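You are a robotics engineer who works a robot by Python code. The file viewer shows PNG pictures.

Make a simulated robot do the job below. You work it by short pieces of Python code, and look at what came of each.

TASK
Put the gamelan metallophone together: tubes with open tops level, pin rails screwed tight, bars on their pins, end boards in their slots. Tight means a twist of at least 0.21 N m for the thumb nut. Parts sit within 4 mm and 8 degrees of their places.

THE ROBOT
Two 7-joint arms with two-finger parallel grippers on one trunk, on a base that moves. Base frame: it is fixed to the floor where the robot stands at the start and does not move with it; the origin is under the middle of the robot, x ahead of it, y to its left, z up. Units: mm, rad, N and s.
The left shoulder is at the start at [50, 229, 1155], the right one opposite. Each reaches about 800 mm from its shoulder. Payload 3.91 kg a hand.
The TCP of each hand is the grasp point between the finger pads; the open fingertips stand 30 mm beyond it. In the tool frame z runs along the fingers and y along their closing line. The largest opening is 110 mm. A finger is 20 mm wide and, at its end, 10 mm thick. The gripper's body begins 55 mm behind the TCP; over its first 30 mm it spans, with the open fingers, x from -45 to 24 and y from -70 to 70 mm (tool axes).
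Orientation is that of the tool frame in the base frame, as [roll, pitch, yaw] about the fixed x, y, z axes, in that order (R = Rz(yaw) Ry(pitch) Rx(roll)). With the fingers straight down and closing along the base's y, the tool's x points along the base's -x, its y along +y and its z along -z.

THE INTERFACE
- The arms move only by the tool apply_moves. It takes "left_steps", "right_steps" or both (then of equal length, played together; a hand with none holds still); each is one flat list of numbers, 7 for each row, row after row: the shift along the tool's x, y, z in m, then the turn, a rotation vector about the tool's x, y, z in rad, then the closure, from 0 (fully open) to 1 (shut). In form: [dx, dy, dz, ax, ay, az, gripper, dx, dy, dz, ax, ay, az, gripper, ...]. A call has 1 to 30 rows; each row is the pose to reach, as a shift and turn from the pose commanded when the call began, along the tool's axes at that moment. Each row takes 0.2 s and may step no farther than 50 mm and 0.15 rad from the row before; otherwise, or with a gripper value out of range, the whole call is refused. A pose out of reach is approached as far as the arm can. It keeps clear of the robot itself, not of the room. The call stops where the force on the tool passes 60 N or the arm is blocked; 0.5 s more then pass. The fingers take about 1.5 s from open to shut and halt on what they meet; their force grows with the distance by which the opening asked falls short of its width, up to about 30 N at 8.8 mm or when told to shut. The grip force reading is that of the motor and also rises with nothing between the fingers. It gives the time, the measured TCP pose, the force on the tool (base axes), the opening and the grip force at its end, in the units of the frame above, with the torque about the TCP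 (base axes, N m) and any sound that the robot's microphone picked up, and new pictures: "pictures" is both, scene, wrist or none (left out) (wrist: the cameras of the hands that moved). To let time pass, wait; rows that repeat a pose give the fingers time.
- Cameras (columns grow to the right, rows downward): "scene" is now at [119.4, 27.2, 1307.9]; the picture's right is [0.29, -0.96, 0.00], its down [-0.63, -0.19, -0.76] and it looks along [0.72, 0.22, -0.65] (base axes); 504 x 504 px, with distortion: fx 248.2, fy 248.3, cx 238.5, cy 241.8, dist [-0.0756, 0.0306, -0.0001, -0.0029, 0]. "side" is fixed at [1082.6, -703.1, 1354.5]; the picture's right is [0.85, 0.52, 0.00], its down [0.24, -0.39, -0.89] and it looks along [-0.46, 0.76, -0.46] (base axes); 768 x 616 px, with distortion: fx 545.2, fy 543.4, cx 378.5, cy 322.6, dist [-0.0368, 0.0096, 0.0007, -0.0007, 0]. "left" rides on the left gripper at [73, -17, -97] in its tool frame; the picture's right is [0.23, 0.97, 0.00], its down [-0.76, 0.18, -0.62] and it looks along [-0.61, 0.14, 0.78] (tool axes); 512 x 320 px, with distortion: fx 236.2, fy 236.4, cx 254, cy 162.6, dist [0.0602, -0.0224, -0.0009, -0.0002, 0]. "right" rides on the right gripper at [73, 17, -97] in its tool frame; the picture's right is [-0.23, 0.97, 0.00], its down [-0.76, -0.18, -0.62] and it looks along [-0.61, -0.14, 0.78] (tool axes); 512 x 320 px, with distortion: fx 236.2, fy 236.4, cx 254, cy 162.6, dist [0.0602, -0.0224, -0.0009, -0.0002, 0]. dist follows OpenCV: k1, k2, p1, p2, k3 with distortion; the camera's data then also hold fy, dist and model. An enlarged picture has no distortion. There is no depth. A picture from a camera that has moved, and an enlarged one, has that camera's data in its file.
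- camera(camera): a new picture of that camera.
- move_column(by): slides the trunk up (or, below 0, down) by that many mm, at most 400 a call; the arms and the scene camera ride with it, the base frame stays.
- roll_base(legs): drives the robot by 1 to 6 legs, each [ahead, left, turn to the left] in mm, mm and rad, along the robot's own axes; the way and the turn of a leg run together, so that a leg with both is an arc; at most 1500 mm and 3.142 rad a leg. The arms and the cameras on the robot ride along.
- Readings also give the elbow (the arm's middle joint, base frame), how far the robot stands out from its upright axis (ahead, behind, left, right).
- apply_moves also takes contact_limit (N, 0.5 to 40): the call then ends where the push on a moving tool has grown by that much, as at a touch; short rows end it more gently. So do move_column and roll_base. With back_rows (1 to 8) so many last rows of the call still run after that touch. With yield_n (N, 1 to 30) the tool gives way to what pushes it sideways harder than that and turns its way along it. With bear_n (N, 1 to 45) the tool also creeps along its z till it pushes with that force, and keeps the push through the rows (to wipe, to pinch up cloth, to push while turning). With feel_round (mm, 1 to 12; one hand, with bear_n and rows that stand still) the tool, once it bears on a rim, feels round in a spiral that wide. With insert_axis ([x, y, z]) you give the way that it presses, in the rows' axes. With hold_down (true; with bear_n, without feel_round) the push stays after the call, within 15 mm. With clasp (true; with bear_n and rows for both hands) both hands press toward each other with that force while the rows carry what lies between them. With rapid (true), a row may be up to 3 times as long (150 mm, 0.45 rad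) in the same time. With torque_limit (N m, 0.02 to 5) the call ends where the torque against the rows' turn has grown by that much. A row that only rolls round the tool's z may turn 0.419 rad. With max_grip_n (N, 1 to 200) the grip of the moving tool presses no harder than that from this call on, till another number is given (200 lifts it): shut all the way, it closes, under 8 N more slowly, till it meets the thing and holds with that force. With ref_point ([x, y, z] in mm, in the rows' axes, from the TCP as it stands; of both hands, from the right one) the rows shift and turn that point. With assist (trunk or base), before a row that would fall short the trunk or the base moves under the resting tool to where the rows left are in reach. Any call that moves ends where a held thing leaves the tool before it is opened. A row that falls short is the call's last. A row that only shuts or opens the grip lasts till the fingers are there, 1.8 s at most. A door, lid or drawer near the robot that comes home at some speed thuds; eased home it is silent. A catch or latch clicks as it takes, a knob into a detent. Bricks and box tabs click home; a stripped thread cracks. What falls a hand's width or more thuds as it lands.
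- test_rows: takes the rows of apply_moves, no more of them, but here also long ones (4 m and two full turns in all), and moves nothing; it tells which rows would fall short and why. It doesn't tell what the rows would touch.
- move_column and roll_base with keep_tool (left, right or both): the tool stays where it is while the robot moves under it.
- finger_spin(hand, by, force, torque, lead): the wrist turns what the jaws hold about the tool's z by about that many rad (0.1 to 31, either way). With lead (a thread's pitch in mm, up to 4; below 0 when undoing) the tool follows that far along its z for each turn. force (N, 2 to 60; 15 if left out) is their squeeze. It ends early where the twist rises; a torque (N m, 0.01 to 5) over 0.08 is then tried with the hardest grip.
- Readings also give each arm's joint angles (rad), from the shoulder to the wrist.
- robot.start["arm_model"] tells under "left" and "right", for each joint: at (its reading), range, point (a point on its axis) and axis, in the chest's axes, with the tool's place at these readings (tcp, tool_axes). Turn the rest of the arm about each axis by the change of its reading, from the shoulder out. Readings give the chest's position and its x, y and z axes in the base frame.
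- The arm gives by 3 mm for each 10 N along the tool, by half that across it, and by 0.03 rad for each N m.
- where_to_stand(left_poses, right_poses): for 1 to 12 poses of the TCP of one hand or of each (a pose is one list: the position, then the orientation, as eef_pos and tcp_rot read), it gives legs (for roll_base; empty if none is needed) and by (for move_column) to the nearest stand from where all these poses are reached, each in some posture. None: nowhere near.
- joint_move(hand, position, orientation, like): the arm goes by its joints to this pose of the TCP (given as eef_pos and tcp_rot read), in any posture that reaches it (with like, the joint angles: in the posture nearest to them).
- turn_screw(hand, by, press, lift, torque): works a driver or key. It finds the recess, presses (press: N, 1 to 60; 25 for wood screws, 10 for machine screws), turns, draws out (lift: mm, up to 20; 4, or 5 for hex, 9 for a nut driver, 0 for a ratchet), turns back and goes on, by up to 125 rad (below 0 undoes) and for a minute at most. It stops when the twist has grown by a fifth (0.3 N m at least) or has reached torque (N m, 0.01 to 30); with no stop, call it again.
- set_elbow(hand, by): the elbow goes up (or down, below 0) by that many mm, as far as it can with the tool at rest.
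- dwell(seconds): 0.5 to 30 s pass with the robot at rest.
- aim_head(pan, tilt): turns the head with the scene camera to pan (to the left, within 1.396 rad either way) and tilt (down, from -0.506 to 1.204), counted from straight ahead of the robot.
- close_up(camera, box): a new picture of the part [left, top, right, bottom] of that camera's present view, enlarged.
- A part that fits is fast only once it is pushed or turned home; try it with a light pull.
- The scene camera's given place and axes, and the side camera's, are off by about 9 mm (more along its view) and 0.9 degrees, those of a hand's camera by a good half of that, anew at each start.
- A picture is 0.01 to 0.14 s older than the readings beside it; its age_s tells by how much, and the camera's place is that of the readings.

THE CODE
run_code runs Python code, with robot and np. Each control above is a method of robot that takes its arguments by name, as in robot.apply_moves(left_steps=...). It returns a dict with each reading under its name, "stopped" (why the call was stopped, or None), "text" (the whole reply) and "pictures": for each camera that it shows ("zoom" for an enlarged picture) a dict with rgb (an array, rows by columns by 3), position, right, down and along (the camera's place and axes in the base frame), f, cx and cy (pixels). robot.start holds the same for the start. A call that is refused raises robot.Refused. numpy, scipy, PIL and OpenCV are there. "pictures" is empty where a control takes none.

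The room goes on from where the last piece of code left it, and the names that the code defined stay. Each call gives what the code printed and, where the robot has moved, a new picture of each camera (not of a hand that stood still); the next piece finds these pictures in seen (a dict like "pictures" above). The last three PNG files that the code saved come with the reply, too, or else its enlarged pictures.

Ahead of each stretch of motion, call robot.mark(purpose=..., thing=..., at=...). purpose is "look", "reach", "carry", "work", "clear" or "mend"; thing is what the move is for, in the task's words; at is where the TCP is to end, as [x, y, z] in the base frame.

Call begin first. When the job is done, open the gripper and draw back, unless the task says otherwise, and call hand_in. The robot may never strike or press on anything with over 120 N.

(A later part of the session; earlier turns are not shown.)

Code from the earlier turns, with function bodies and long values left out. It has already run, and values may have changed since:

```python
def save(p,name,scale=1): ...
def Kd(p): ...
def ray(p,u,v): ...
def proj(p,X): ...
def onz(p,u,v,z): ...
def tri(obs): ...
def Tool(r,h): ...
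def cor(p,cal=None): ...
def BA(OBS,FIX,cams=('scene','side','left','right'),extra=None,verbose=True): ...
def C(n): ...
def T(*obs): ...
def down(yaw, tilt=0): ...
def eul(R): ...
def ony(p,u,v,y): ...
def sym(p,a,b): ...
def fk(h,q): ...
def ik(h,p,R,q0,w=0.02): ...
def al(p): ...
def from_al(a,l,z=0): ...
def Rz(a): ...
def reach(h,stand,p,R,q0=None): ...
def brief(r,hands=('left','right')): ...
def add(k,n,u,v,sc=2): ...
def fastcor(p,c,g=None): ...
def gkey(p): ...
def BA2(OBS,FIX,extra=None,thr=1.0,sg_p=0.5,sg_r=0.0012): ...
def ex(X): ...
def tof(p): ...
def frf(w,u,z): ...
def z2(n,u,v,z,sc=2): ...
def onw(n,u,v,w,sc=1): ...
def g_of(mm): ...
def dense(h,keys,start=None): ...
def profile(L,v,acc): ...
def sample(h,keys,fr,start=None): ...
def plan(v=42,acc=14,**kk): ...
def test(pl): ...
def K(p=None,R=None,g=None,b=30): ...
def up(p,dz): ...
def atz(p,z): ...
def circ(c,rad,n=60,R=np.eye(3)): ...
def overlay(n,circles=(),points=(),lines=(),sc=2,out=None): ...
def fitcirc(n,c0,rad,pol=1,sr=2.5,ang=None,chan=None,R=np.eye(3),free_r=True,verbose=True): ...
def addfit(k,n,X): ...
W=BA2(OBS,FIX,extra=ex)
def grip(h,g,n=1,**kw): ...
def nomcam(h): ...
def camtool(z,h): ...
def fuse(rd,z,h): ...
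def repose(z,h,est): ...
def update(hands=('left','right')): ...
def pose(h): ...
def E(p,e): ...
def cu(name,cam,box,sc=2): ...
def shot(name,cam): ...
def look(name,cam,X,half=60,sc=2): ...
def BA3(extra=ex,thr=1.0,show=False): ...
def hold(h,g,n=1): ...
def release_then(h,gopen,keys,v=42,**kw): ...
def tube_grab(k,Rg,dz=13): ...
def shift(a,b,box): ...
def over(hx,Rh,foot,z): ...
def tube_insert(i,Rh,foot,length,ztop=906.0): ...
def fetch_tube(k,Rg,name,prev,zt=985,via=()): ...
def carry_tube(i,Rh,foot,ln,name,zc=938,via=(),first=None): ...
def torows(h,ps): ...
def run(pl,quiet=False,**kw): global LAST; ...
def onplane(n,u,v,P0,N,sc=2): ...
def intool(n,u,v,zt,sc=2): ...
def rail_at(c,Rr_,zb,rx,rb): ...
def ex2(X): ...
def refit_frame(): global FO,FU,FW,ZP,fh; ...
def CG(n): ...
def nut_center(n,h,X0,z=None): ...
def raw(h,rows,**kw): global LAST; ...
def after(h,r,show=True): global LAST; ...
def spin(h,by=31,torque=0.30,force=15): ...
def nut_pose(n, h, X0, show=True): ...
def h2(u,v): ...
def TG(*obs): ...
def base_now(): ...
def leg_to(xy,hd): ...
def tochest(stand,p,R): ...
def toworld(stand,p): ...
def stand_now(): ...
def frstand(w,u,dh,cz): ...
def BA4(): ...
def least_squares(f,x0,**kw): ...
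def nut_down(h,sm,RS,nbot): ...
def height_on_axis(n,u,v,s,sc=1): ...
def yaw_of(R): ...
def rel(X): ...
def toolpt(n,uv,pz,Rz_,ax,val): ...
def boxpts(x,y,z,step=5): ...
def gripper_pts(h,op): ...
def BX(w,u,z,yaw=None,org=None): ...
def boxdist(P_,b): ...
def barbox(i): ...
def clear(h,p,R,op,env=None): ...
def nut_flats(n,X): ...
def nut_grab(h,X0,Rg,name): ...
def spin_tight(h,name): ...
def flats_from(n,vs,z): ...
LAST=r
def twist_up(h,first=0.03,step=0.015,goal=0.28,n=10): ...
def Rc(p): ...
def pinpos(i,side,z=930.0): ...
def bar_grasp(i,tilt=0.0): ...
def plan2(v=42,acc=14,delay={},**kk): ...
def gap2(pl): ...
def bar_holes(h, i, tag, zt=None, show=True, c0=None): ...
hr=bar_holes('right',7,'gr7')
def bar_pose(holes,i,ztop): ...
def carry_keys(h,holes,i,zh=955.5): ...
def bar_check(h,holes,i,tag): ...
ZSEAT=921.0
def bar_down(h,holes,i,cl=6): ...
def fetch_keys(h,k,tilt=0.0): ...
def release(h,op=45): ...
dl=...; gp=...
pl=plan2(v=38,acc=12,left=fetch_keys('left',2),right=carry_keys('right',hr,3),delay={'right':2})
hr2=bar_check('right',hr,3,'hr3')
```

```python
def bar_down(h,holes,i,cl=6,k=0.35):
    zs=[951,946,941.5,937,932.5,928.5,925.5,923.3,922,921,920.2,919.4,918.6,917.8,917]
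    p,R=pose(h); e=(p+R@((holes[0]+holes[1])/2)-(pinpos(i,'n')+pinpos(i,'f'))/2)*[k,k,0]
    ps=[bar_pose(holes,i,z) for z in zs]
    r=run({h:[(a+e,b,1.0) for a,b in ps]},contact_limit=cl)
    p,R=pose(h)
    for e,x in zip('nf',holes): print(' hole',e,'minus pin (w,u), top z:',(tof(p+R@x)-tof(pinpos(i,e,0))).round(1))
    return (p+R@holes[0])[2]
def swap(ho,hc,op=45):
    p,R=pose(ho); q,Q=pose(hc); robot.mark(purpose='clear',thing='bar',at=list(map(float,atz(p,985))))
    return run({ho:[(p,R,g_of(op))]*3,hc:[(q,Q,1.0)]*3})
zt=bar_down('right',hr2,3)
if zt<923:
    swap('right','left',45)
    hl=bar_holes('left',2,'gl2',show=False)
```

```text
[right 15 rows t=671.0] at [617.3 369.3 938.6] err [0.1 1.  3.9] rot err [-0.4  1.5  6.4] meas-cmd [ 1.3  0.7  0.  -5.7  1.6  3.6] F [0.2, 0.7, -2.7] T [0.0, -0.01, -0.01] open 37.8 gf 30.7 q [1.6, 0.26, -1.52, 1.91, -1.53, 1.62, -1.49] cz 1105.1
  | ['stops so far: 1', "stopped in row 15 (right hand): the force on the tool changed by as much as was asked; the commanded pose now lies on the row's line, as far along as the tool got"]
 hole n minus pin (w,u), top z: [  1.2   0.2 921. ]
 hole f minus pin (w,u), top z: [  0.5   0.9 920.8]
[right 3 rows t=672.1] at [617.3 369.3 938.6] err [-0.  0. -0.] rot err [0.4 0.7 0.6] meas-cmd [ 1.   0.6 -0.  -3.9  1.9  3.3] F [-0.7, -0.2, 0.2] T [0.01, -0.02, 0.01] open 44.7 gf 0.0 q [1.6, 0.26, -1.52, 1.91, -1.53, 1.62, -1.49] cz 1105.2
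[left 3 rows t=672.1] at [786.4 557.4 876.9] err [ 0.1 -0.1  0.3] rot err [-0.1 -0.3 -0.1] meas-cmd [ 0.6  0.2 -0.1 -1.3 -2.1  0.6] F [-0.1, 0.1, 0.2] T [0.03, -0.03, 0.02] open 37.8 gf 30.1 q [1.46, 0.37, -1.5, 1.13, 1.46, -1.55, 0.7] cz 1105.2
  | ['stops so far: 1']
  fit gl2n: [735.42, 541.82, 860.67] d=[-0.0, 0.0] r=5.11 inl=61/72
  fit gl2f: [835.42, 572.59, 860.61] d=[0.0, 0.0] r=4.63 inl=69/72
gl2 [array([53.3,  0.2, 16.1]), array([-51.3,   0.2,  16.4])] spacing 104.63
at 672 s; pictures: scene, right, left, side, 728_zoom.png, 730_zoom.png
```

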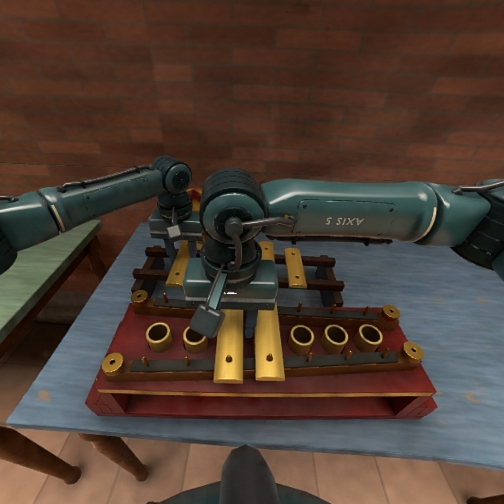

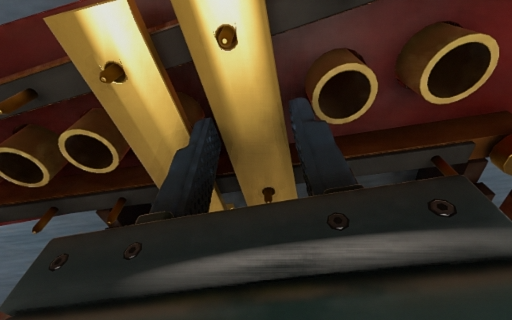

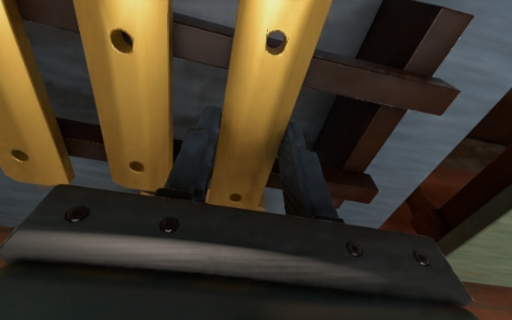

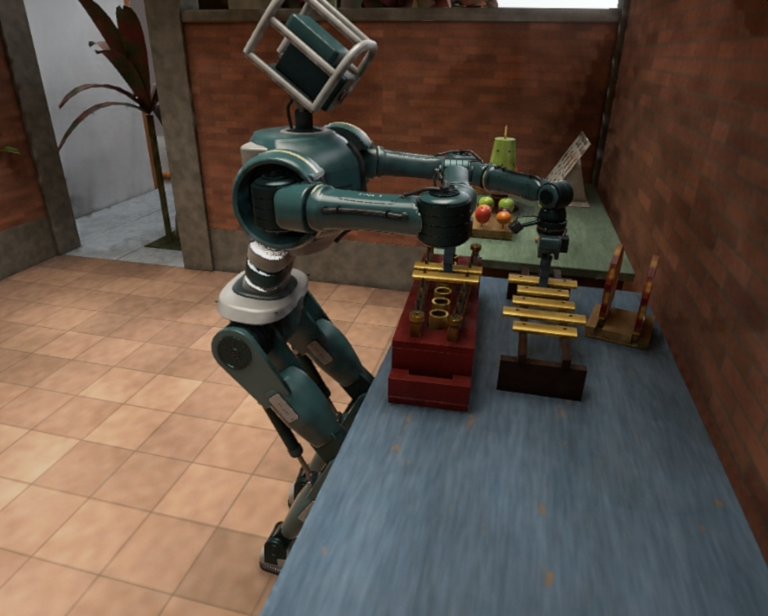

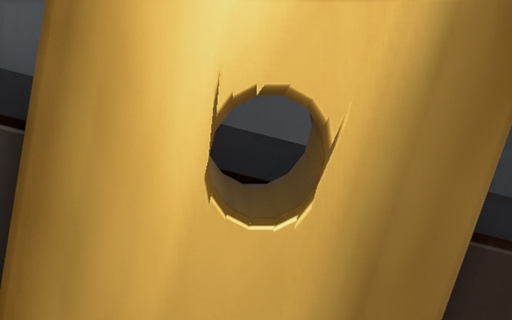

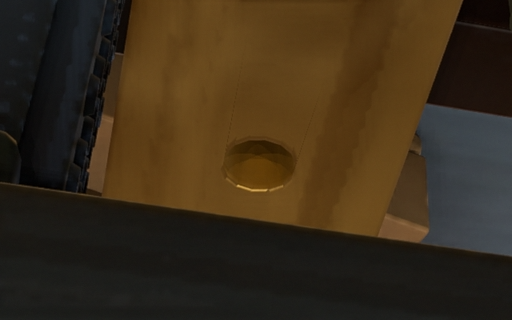

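```python
def cross(hf,k,hc,holes,i,tilt=0.0,mg=85,first=None):
    for dl in range(0,12):
        pl=plan2(v=38,acc=12,**{hf:fetch_keys(hf,k,tilt),hc:carry_keys(hc,holes,i)},delay={(hc if first in(None,hf) else hf):dl})
        gp=gap2(pl)
        if min(gp[2:])>=min(mg,gp[-1]-3,gp[0]-3): break
    print(dl,len(pl['left']),gp); t=robot.test_rows(**{h+'_steps':torows(h,ps) for h,ps in pl.items()})['text']; print(t)
    return pl,t.startswith('every row')
pl,ok=cross('right',6,'left',hl,2)
if ok and min(gap2(pl))>60:
    robot.mark(purpose='carry',thing='bar onto its pins',at=list(map(float,bar_pose(hl,2,ZSEAT)[0])))
    r=run(pl)
    hr=bar_holes('right',6,'gr6',show=False)
    hl2=bar_check('left',hl,2,'hl2')
```

```text
3 15 [90, 81, 86, 85, 90, 100, 101, 111, 118, 127, 123, 126, 134, 138, 137]
every row is in reach
[right 15 rows t=675.6] at [864.6 305.4 875.7] err [ 1.3  0.6 -1.3] rot err [1.4 2.  6.3] meas-cmd [ 1.3  0.6 -1.3  1.4  2.   6.3] F [0.2, -0.7, -0.5] T [-0.01, 0.0, -0.02] open 52.8 gf 0.1 q [1.48, 0.42, -1.55, 1.23, -1.64, 1.53, -2.29] cz 1104.1
[left 15 rows t=675.6] at [598.  421.3 971.6] err [ 0.4  0.5 -0.2] rot err [ 4.3 -0.  -1.8] meas-cmd [ 0.4  0.5 -0.2  4.2 -0.  -1.8] F [-1.8, 0.7, -5.4] T [-0.01, -0.01, -0.02] open 37.8 gf 30.2 q [1.58, 0.5, -1.39, 2.06, 1.67, -1.74, 1.55] cz 1104.1
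  | ['stops so far: 1']
  fit gr6n: [825.08, 293.25, 860.56] d=[0.31, -0.01] r=4.74 inl=61/72
  fit gr6f: [900.94, 316.48, 860.59] d=[-0.0, -0.0] r=4.59 inl=69/72
gr6 [array([41.3,  0.2, 15.2]), array([-38. ,  -0.3,  15.1])] spacing 79.34
  fit hl2n: [547.61, 404.09, 955.23] d=[-0.0, -0.0] r=5.09 inl=61/72
  fit hl2f: [646.41, 438.36, 955.37] d=[-0.0, 0.0] r=4.54 inl=72/72
hl2 [array([53.3,  0.2, 16.1]), array([-51.3,   0.2,  16.4])] spacing 104.57
 hole n minus pin (w,u,z): [ 0.4  0.5 25.2]
 hole f minus pin (w,u,z): [ 0.8  0.3 25.4]
at 676 s; pictures: scene, right, left, side, hl2w.png
```

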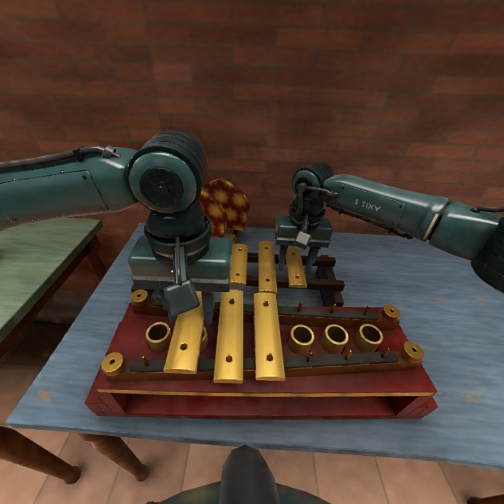

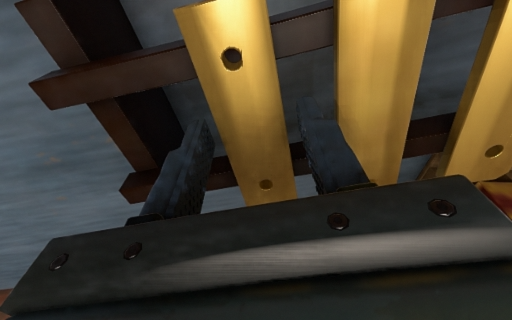

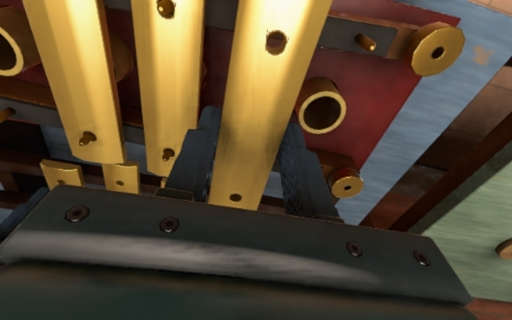

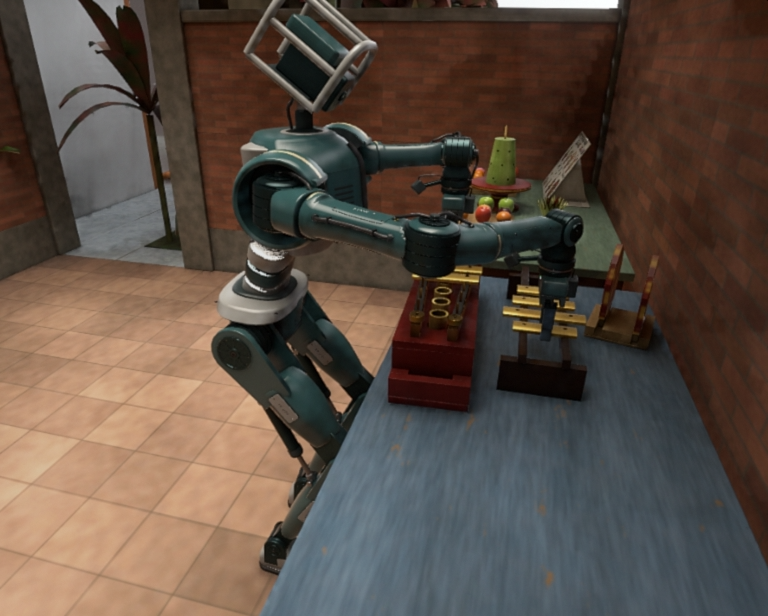

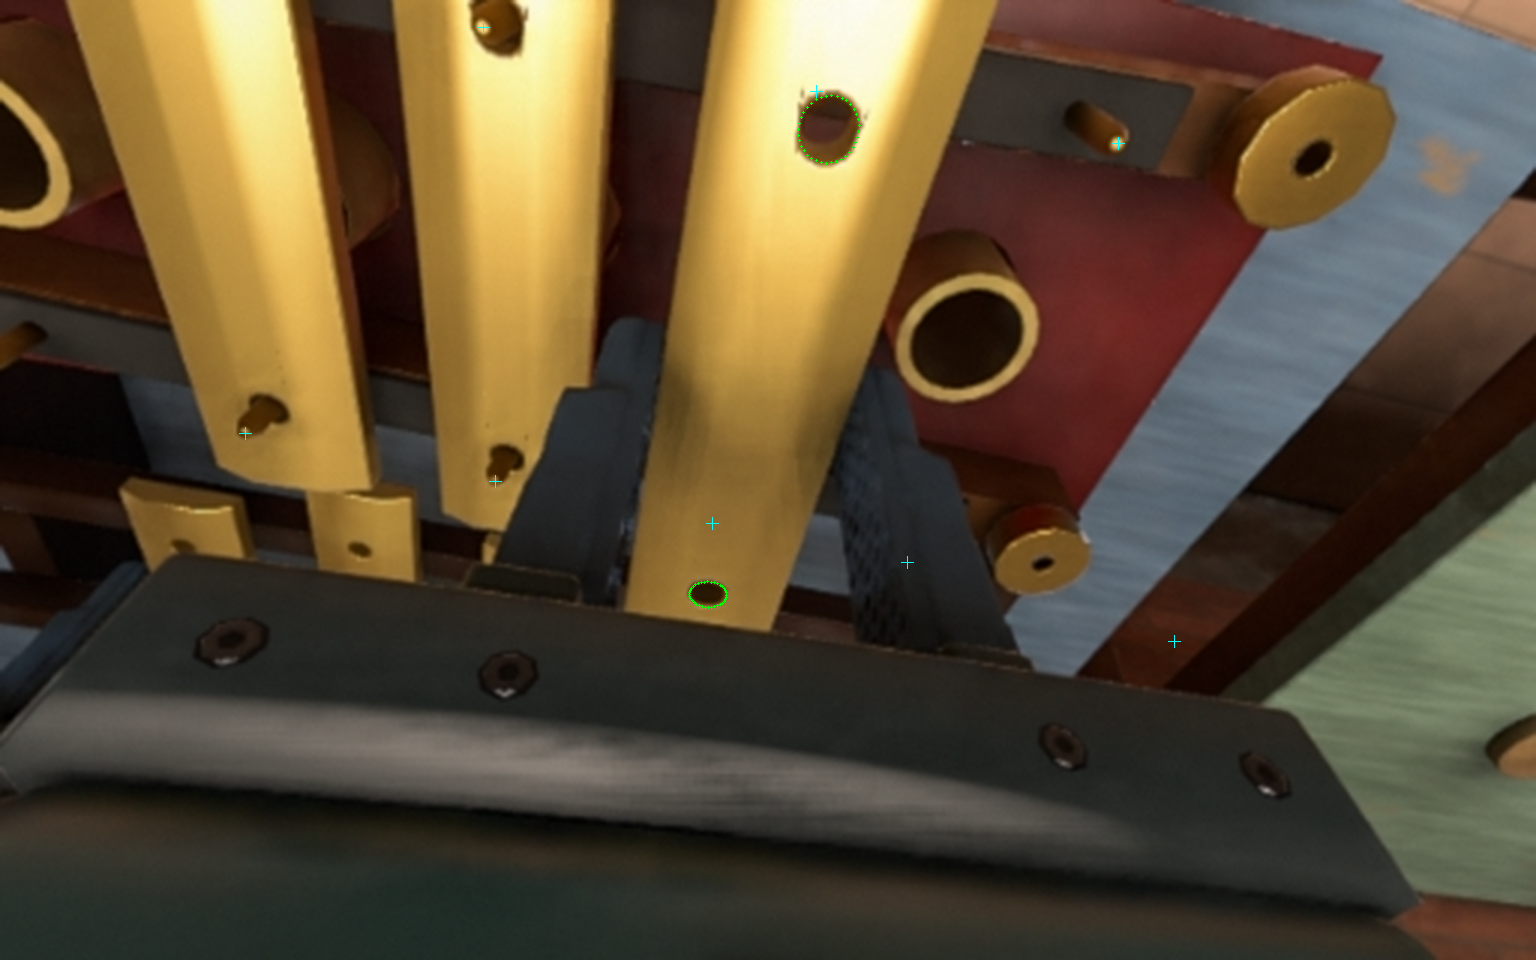

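```python
zt=bar_down('left',hl2,2)
if zt<923:
    swap('left','right',45)
    hr=bar_holes('right',6,'gr6',show=True)
    for tl in(0.0,0.1,0.15,0.2): print(tl,reach('left',stand_now(),*bar_grasp(5,tl),q0=np.array(LAST['left_joint angles'])),reach('right',stand_now(),*bar_grasp(3,tl),q0=np.array(LAST['right_joint angles'])))
    pl,ok=cross('left',5,'right',hr,6,tilt=0.15,first='right')
```

```text
[left 15 rows t=678.8] at [598.5 421.1 936.2] err [0.8 0.2 2.9] rot err [-4.2 -0.8 -2. ] meas-cmd [ 1.1  0.6  0.  -1.  -0.8 -3.4] F [-0.4, 0.3, -2.1] T [0.07, 0.09, 0.03] open 37.8 gf 30.0 q [1.51, 0.52, -1.44, 2.08, 1.58, -1.68, 1.54] cz 1104.0
  | ['stops so far: 1', "stopped in row 14 (left hand): the force on the tool changed by as much as was asked; the commanded pose now lies on the row's line, as far along as the tool got"]
 hole n minus pin (w,u), top z: [  0.9   0.1 919.9]
 hole f minus pin (w,u), top z: [  1.2  -0.2 919.9]
[left 3 rows t=679.9] at [598.7 421.1 936. ] err [ 0.2 -0.  -0.2] rot err [-0.5  0.   0.3] meas-cmd [ 1.   0.4 -0.2 -1.3 -0.6 -2.2] F [0.2, 0.0, 0.2] T [-0.01, -0.01, 0.0] open 45.0 gf 0.0 q [1.51, 0.52, -1.44, 2.08, 1.58, -1.68, 1.54] cz 1104.1
[right 3 rows t=679.9] at [864.5 305.4 875.9] err [0.  0.1 0.2] rot err [-0.8 -0.4 -0.1] meas-cmd [ 0.9  0.5 -0.8  0.3  1.1  4.7] F [0.2, -0.5, -0.5] T [-0.03, 0.02, 0.04] open 37.7 gf 30.5 q [1.48, 0.42, -1.55, 1.22, -1.64, 1.53, -2.29] cz 1104.1
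  | ['stops so far: 1']
  fit gr6n: [825.11, 293.18, 860.56] d=[0.04, -0.04] r=4.74 inl=61/72
  fit gr6f: [900.91, 316.42, 860.59] d=[-0.01, -0.0] r=4.58 inl=70/72
gr6 [array([41.3,  0.1, 15.4]), array([-38. ,  -0.4,  15.3])] spacing 79.29
0.0 (596, np.float64(0.0), [1.49, -0.23, -1.53, 0.58, 1.48, -1.53, 0.76], [346.0, 138.0, -24.0]) (602, np.float64(0.0), [1.49, -0.28, -1.55, 0.48, -1.64, 1.52, -2.33], [342.0, -125.0, -22.0])
0.1 (577, np.float64(0.0), [1.49, -0.14, -1.56, 0.8, 1.42, -1.47, 0.9], [353.0, 166.0, -25.0]) (584, np.float64(0.0), [1.5, -0.17, -1.58, 0.73, -1.7, 1.46, -2.18], [351.0, -156.0, -22.0])
0.15 (568, np.float64(0.0), [1.49, -0.1, -1.57, 0.89, 1.38, -1.44, 0.95], [355.0, 177.0, -24.0]) (576, np.float64(0.0), [1.5, -0.14, -1.59, 0.82, -1.74, 1.44, -2.12], [353.0, -166.0, -22.0])
0.2 (559, np.float64(0.0), [1.49, -0.08, -1.59, 0.97, 1.35, -1.41, 1.01], [357.0, 186.0, -24.0]) (567, np.float64(0.0), [1.5, -0.11, -1.6, 0.9, -1.79, 1.41, -2.06], [355.0, -175.0, -22.0])
3 16 [136, 136, 136, 126, 114, 96, 65, 50, 52, 43, 46, 50, 62, 57, 46, 43]
every row is in reach
at 680 s; pictures: scene, right, left, side, gr6.png
```

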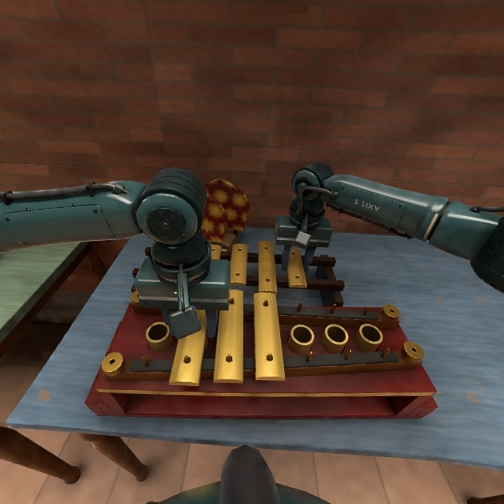

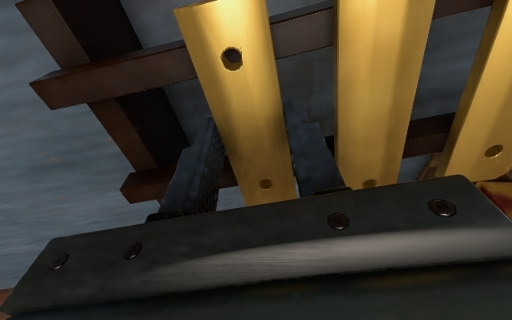

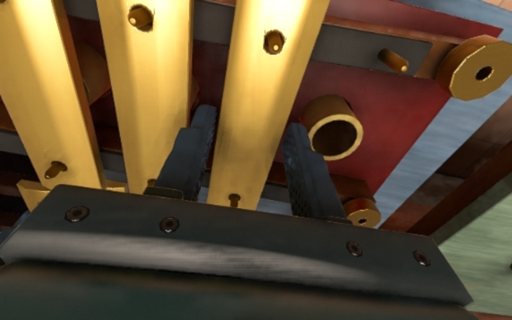

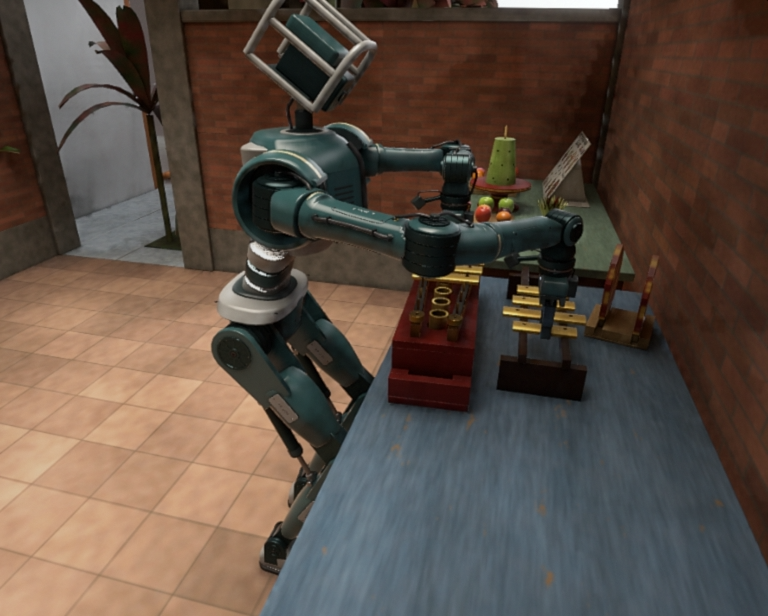

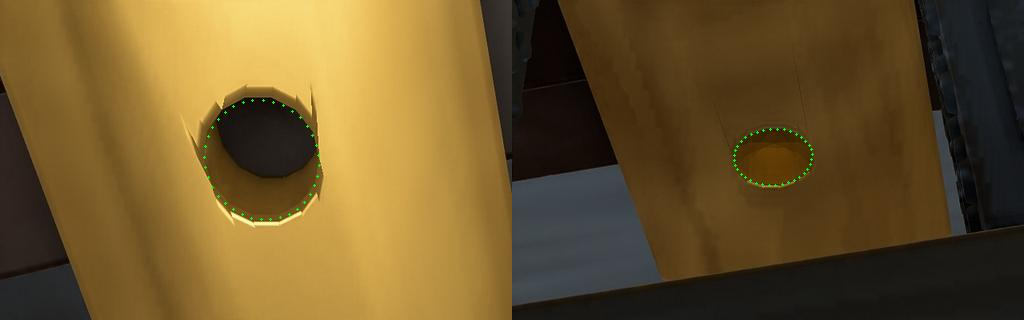

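```python
hr[0]=hr[0]+[0.5,0,0]
pl=plan2(v=38,acc=12,left=fetch_keys('left',5,0.06),right=carry_keys('right',hr,6),delay={'left':4}); gp=gap2(pl); print(gp)
t=robot.test_rows(**{h+'_steps':torows(h,ps) for h,ps in pl.items()})['text']; print(t)
if t.startswith('every row') and min(gp)>50:
    robot.mark(purpose='carry',thing='bar onto its pins',at=list(map(float,bar_pose(hr,6,ZSEAT)[0])))
    r=run(pl)
    hl=bar_holes('left',5,'gl5',show=True)
    hr2=bar_check('right',hr,6,'hr6')
```

```text
[136, 136, 136, 128, 117, 113, 86, 70, 56, 60, 46, 50, 61, 66, 65, 53, 49]
every row is in reach
at 680 s; pictures: scene, side
```

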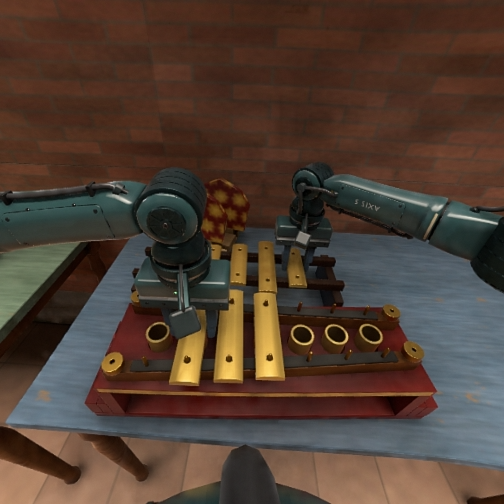

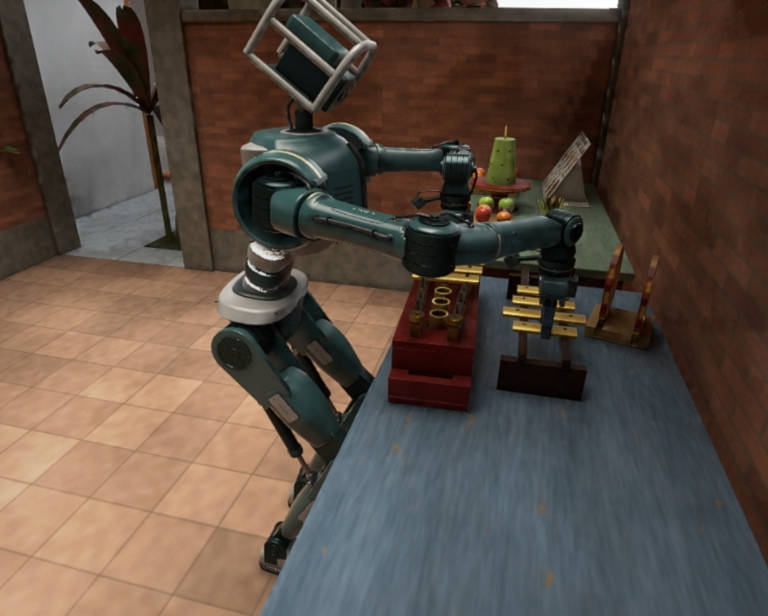

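```python
ks=fetch_keys('left',5,0.06); ks=[ks[0],K(frf(170,70,992),None,None,b=70),ks[1],ks[2]]
pl=plan2(v=38,acc=12,left=ks,right=carry_keys('right',hr,6),delay={'left':2}); gp=gap2(pl); print(gp)
t=robot.test_rows(**{h+'_steps':torows(h,ps) for h,ps in pl.items()})['text']; print(t)
if t.startswith('every row') and min(gp)>45:
    robot.mark(purpose='carry',thing='bar onto its pins',at=list(map(float,bar_pose(hr,6,ZSEAT)[0])))
    r=run(pl)
    hl=bar_holes('left',5,'gl5',show=True)
    hr2=bar_check('right',hr,6,'hr6')
```

```text
[136, 136, 136, 125, 104, 81, 76, 78, 83, 82, 70, 65, 67, 65, 53, 49]
every row is in reach
[left 16 rows t=683.5] at [844.1 367.1 876.9] err [ 1.5 -0.4 -0. ] rot err [-3.3 -3.5  1.3] meas-cmd [ 1.5 -0.4 -0.  -3.3 -3.5  1.3] F [0.4, 0.3, -0.7] T [-0.02, 0.04, 0.0] open 51.6 gf 0.2 q [1.47, -0.18, -1.5, 0.73, 1.4, -1.51, 0.85] cz 1104.5
[right 16 rows t=683.5] at [674.  210.2 970.6] err [-0.1 -0.4 -0.3] rot err [-2.9  2.   1.4] meas-cmd [-0.1 -0.4 -0.3 -2.9  2.   1.5] F [0.0, 0.5, -3.7] T [-0.03, -0.02, -0.01] open 37.7 gf 30.1 q [1.62, 0.83, -1.43, 2.19, -1.43, 1.7, -1.76] cz 1104.5
  | ['stops so far: 1']
  fit gl5n: [791.33, 350.79, 860.49] d=[-0.0, 0.0] r=5.08 inl=61/72
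  fit gl5f: [896.1, 383.03, 860.64] d=[0.01, -0.0] r=4.55 inl=69/72
gl5 [array([56.2,  0. , 13. ]), array([-53.3,   0.1,  19.7])] spacing 109.62
  fit hr6n: [634.95, 196.52, 955.37] d=[0.34, 0.03] r=4.76 inl=59/72
  fit hr6f: [709.89, 222.39, 955.14] d=[0.01, -0.0] r=4.53 inl=72/72
hr6 [array([41.3,  0.1, 15.4]), array([-38. ,  -0.4,  15.3])] spacing 79.28
 hole n minus pin (w,u,z): [ 0.4 -0.4 25.4]
 hole f minus pin (w,u,z): [-0.4 -0.3 25.1]
at 684 s; pictures: scene, right, left, side, gl5.png, hr6w.png
```

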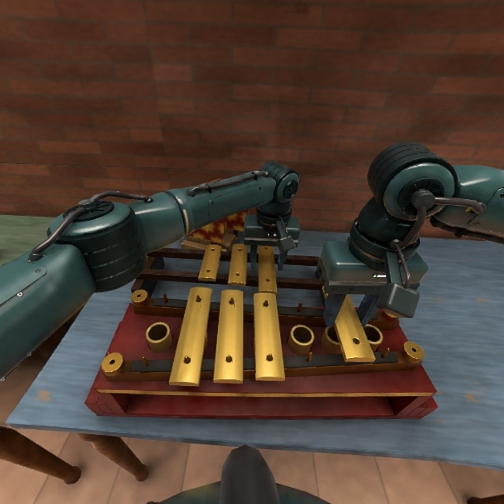

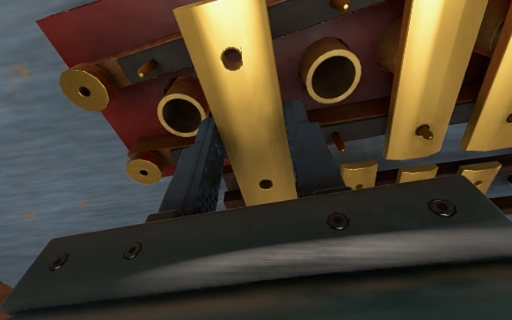

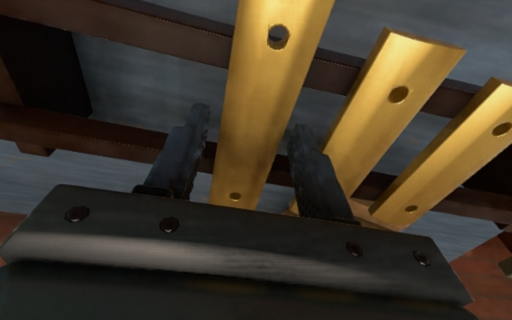

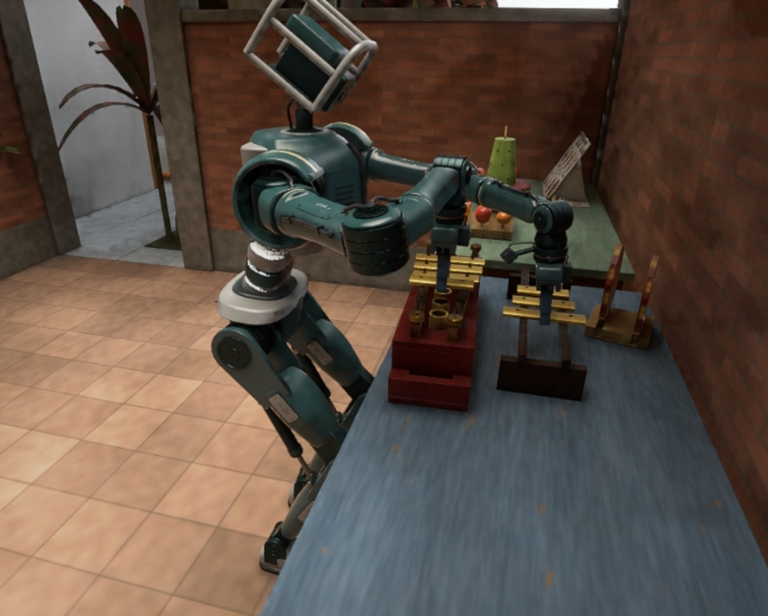

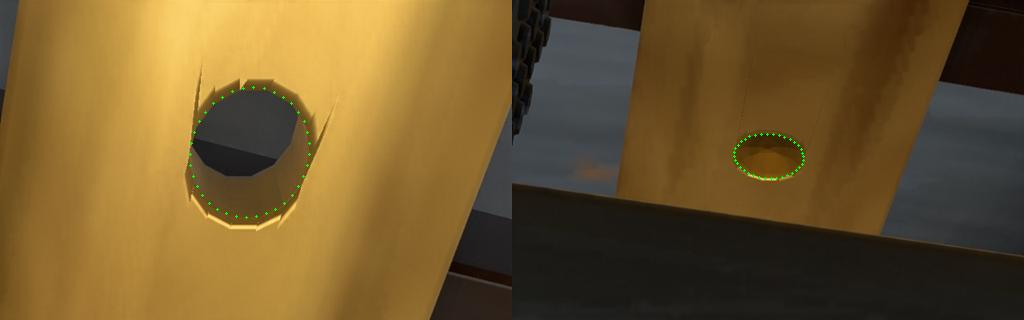

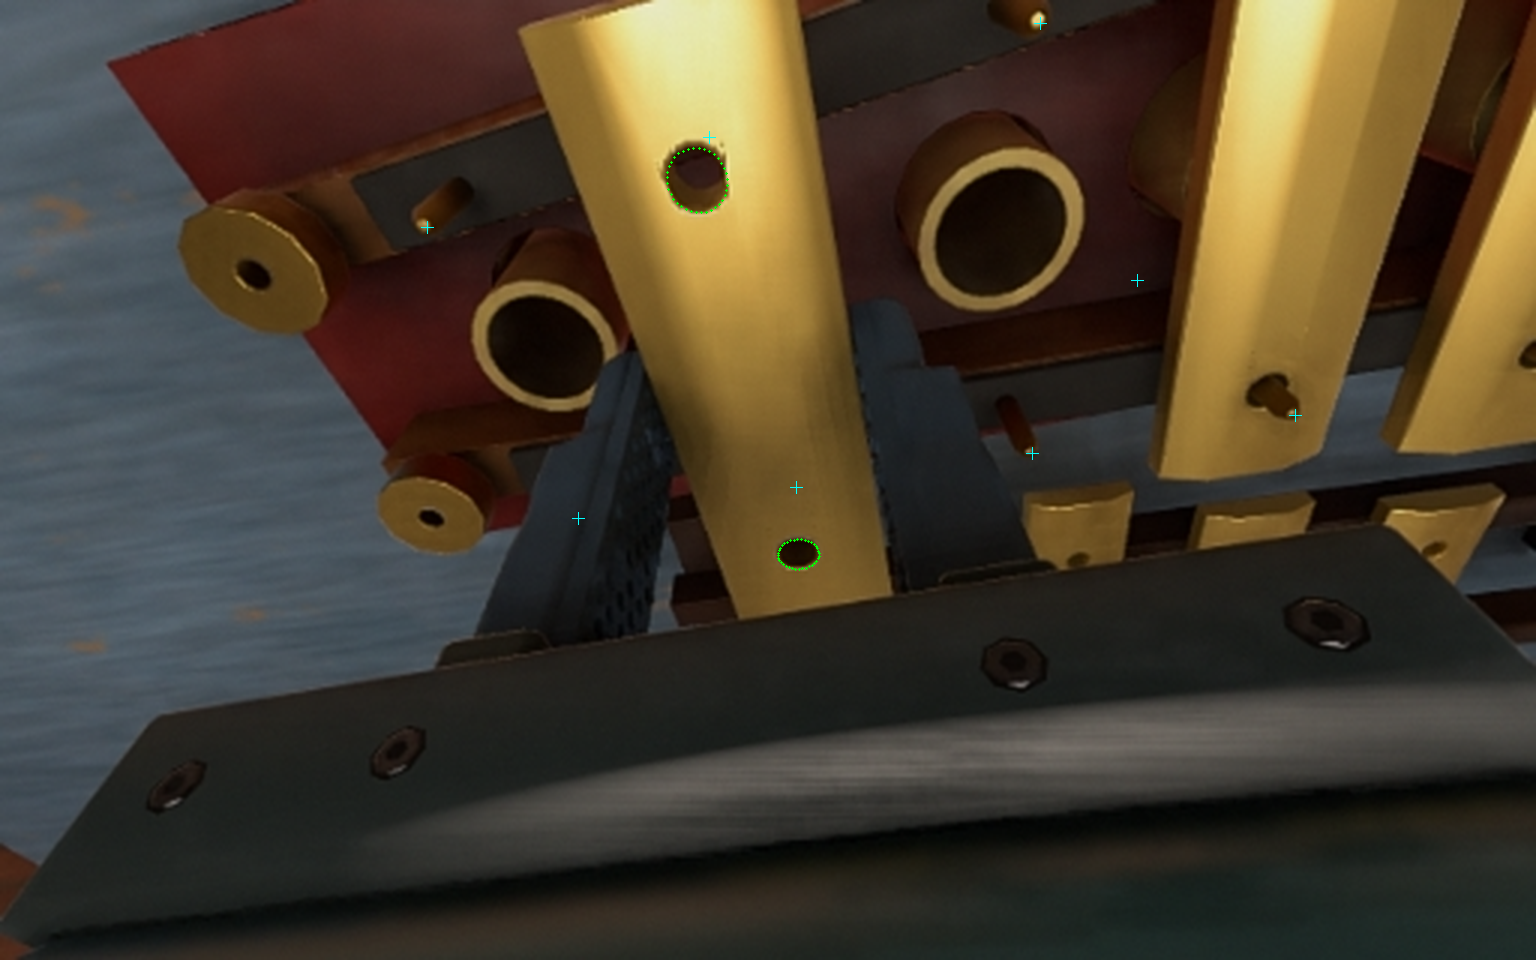

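```python
zt=bar_down('right',hr2,6)
if zt<923:
    swap('right','left',45)
    hl=bar_holes('left',5,'gl5',show=True)
    for dl in(3,4,5,6,7):
        pl=plan2(v=38,acc=12,right=fetch_keys('right',4),left=carry_keys('left',hl,1),delay={'right':dl}); print(dl,gap2(pl))
```

```text
[right 15 rows t=686.8] at [675.  210.  936.8] err [ 1.1 -0.4  4.5] rot err [ 2.4 -2.7  1.8] meas-cmd [ 1.1 -0.6  0.   0.3 -1.2  3. ] F [-0.4, 0.9, -2.8] T [-0.02, -0.01, 0.03] open 37.7 gf 29.7 q [1.55, 0.85, -1.47, 2.21, -1.53, 1.65, -1.77] cz 1104.4
  | ['stops so far: 1', "stopped in row 14 (right hand): the force on the tool changed by as much as was asked; the commanded pose now lies on the row's line, as far along as the tool got"]
 hole n minus pin (w,u), top z: [  1.4  -0.9 921.4]
 hole f minus pin (w,u), top z: [  0.6  -0.7 921.6]
[right 3 rows t=688.0] at [675.  210.  936.8] err [ 0. -0.  0.] rot err [-0.1 -0.  -0. ] meas-cmd [ 0.8 -0.5  0.   0.2 -0.9  2.2] F [-0.6, -0.7, 0.1] T [-0.03, -0.01, 0.03] open 44.8 gf 0.1 q [1.55, 0.85, -1.47, 2.21, -1.53, 1.65, -1.77] cz 1104.5
[left 3 rows t=688.0] at [844.8 367.8 878. ] err [0.8 0.9 0.6] rot err [-0.4 -0.5 -1.3] meas-cmd [ 1.8  0.4  1.  -2.9 -3.4 -0.4] F [0.6, 0.4, 0.4] T [0.01, 0.01, -0.01] open 38.1 gf 30.3 q [1.47, -0.18, -1.5, 0.73, 1.4, -1.51, 0.85] cz 1104.5
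  | ['stops so far: 1']
  fit gl5n: [792.14, 351.64, 860.49] d=[-0.0, 0.0] r=5.08 inl=61/72
  fit gl5f: [897.25, 383.82, 860.64] d=[0.02, -0.02] r=4.57 inl=70/72
gl5 [array([56.,  0., 14.]), array([-53.7,   0.1,  20.8])] spacing 109.92
3 [72, 66, 66, 60, 57, 50, 32, 32, 34, 58, 66, 87, 92, 99, 83, 75, 73]
4 [72, 66, 66, 60, 61, 64, 64, 53, 56, 66, 77, 82, 87, 92, 99, 83, 75, 73]
5 [72, 66, 66, 60, 61, 68, 86, 76, 77, 80, 93, 89, 82, 87, 92, 99, 83, 75, 73]
6 [72, 66, 66, 60, 61, 69, 87, 92, 98, 101, 101, 108, 89, 82, 87, 92, 99, 83, 75, 73]
7 [72, 66, 66, 60, 61, 69, 87, 93, 111, 122, 120, 114, 108, 89, 82, 87, 92, 99, 83, 75, 73]
at 688 s; pictures: scene, right, left, side, gl5.png
```

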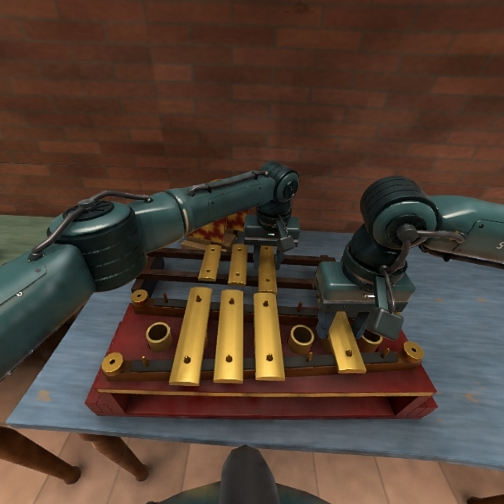

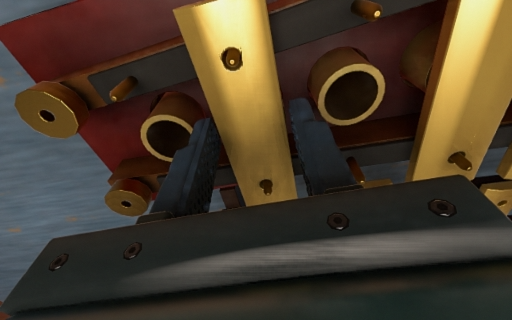

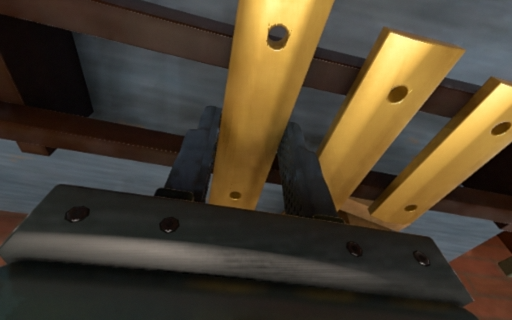

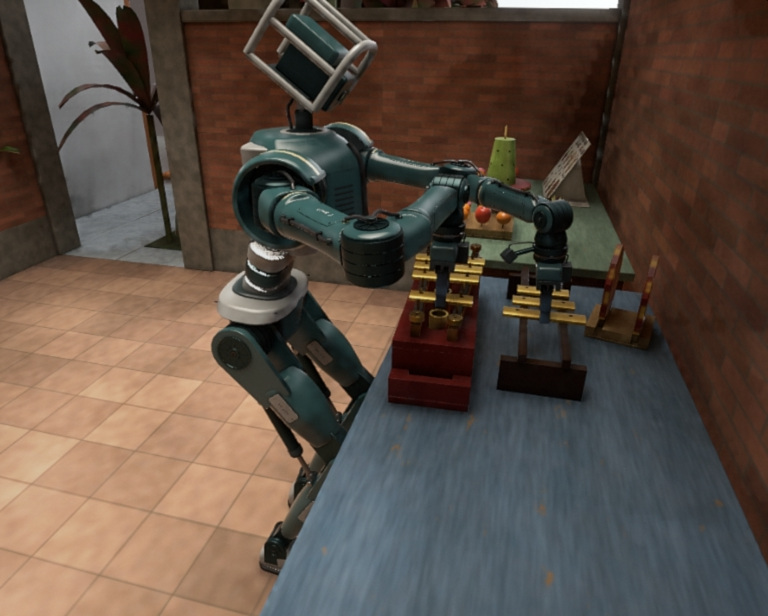

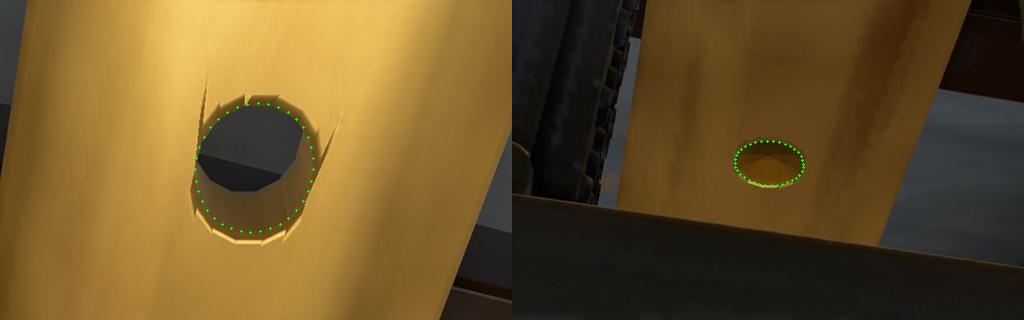

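```python
pl=plan2(v=38,acc=12,right=fetch_keys('right',4),left=carry_keys('left',hl,1),delay={'right':6}); gp=gap2(pl)
t=robot.test_rows(**{h+'_steps':torows(h,ps) for h,ps in pl.items()})['text']; print(t)
if t.startswith('every row') and min(gp)>45:
    robot.mark(purpose='carry',thing='bar onto its pins',at=list(map(float,bar_pose(hl,1,ZSEAT)[0])))
    r=run(pl)
    hr=bar_holes('right',4,'gr4',show=False)
    hl2=bar_check('left',hl,1,'hl1')
```

```text
every row is in reach
[right 20 rows t=692.5] at [826.4 431.2 877.3] err [1.7 0.2 0.3] rot err [ 4.9 -1.1  3.9] meas-cmd [ 1.7  0.2  0.3  4.9 -1.1  3.9] F [0.0, 1.7, 0.2] T [-0.01, 0.0, 0.02] open 52.2 gf 0.1 q [1.49, 0.04, -1.56, 0.9, -1.64, 1.53, -2.22] cz 1103.5
[left 20 rows t=692.5] at [578.7 474.4 972.5] err [ 0.9  1.1 -0.4] rot err [-4.1 -3.8 -1.6] meas-cmd [ 0.9  1.1 -0.4 -4.1 -3.8 -1.6] F [0.2, 0.0, -5.4] T [0.01, -0.02, 0.03] open 38.1 gf 29.8 q [1.57, 0.71, -1.35, 2.19, 1.63, -1.74, 1.46] cz 1103.5
  | ['stops so far: 1']
  fit gr4n: [783.38, 418.31, 860.55] d=[-0.0, 0.0] r=5.06 inl=61/72
  fit gr4f: [865.7, 443.48, 860.45] d=[-0.0, -0.0] r=4.61 inl=72/72
gr4 [array([45. ,  0.2, 16.7]), array([-41.1,   0.1,  17. ])] spacing 86.08
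  fit hl1n: [526.84, 456.26, 954.95] d=[0.02, -0.01] r=5.05 inl=59/72
  fit hl1f: [630.6, 492.36, 955.2] d=[-0.0, -0.01] r=4.50 inl=72/72
hl1 [array([56.,  0., 14.]), array([-53.7,   0.1,  20.8])] spacing 109.86
 hole n minus pin (w,u,z): [ 1.5  0.7 25. ]
 hole f minus pin (w,u,z): [ 1.2  0.5 25.2]
at 692 s; pictures: scene, right, left, side, hl1w.png
```

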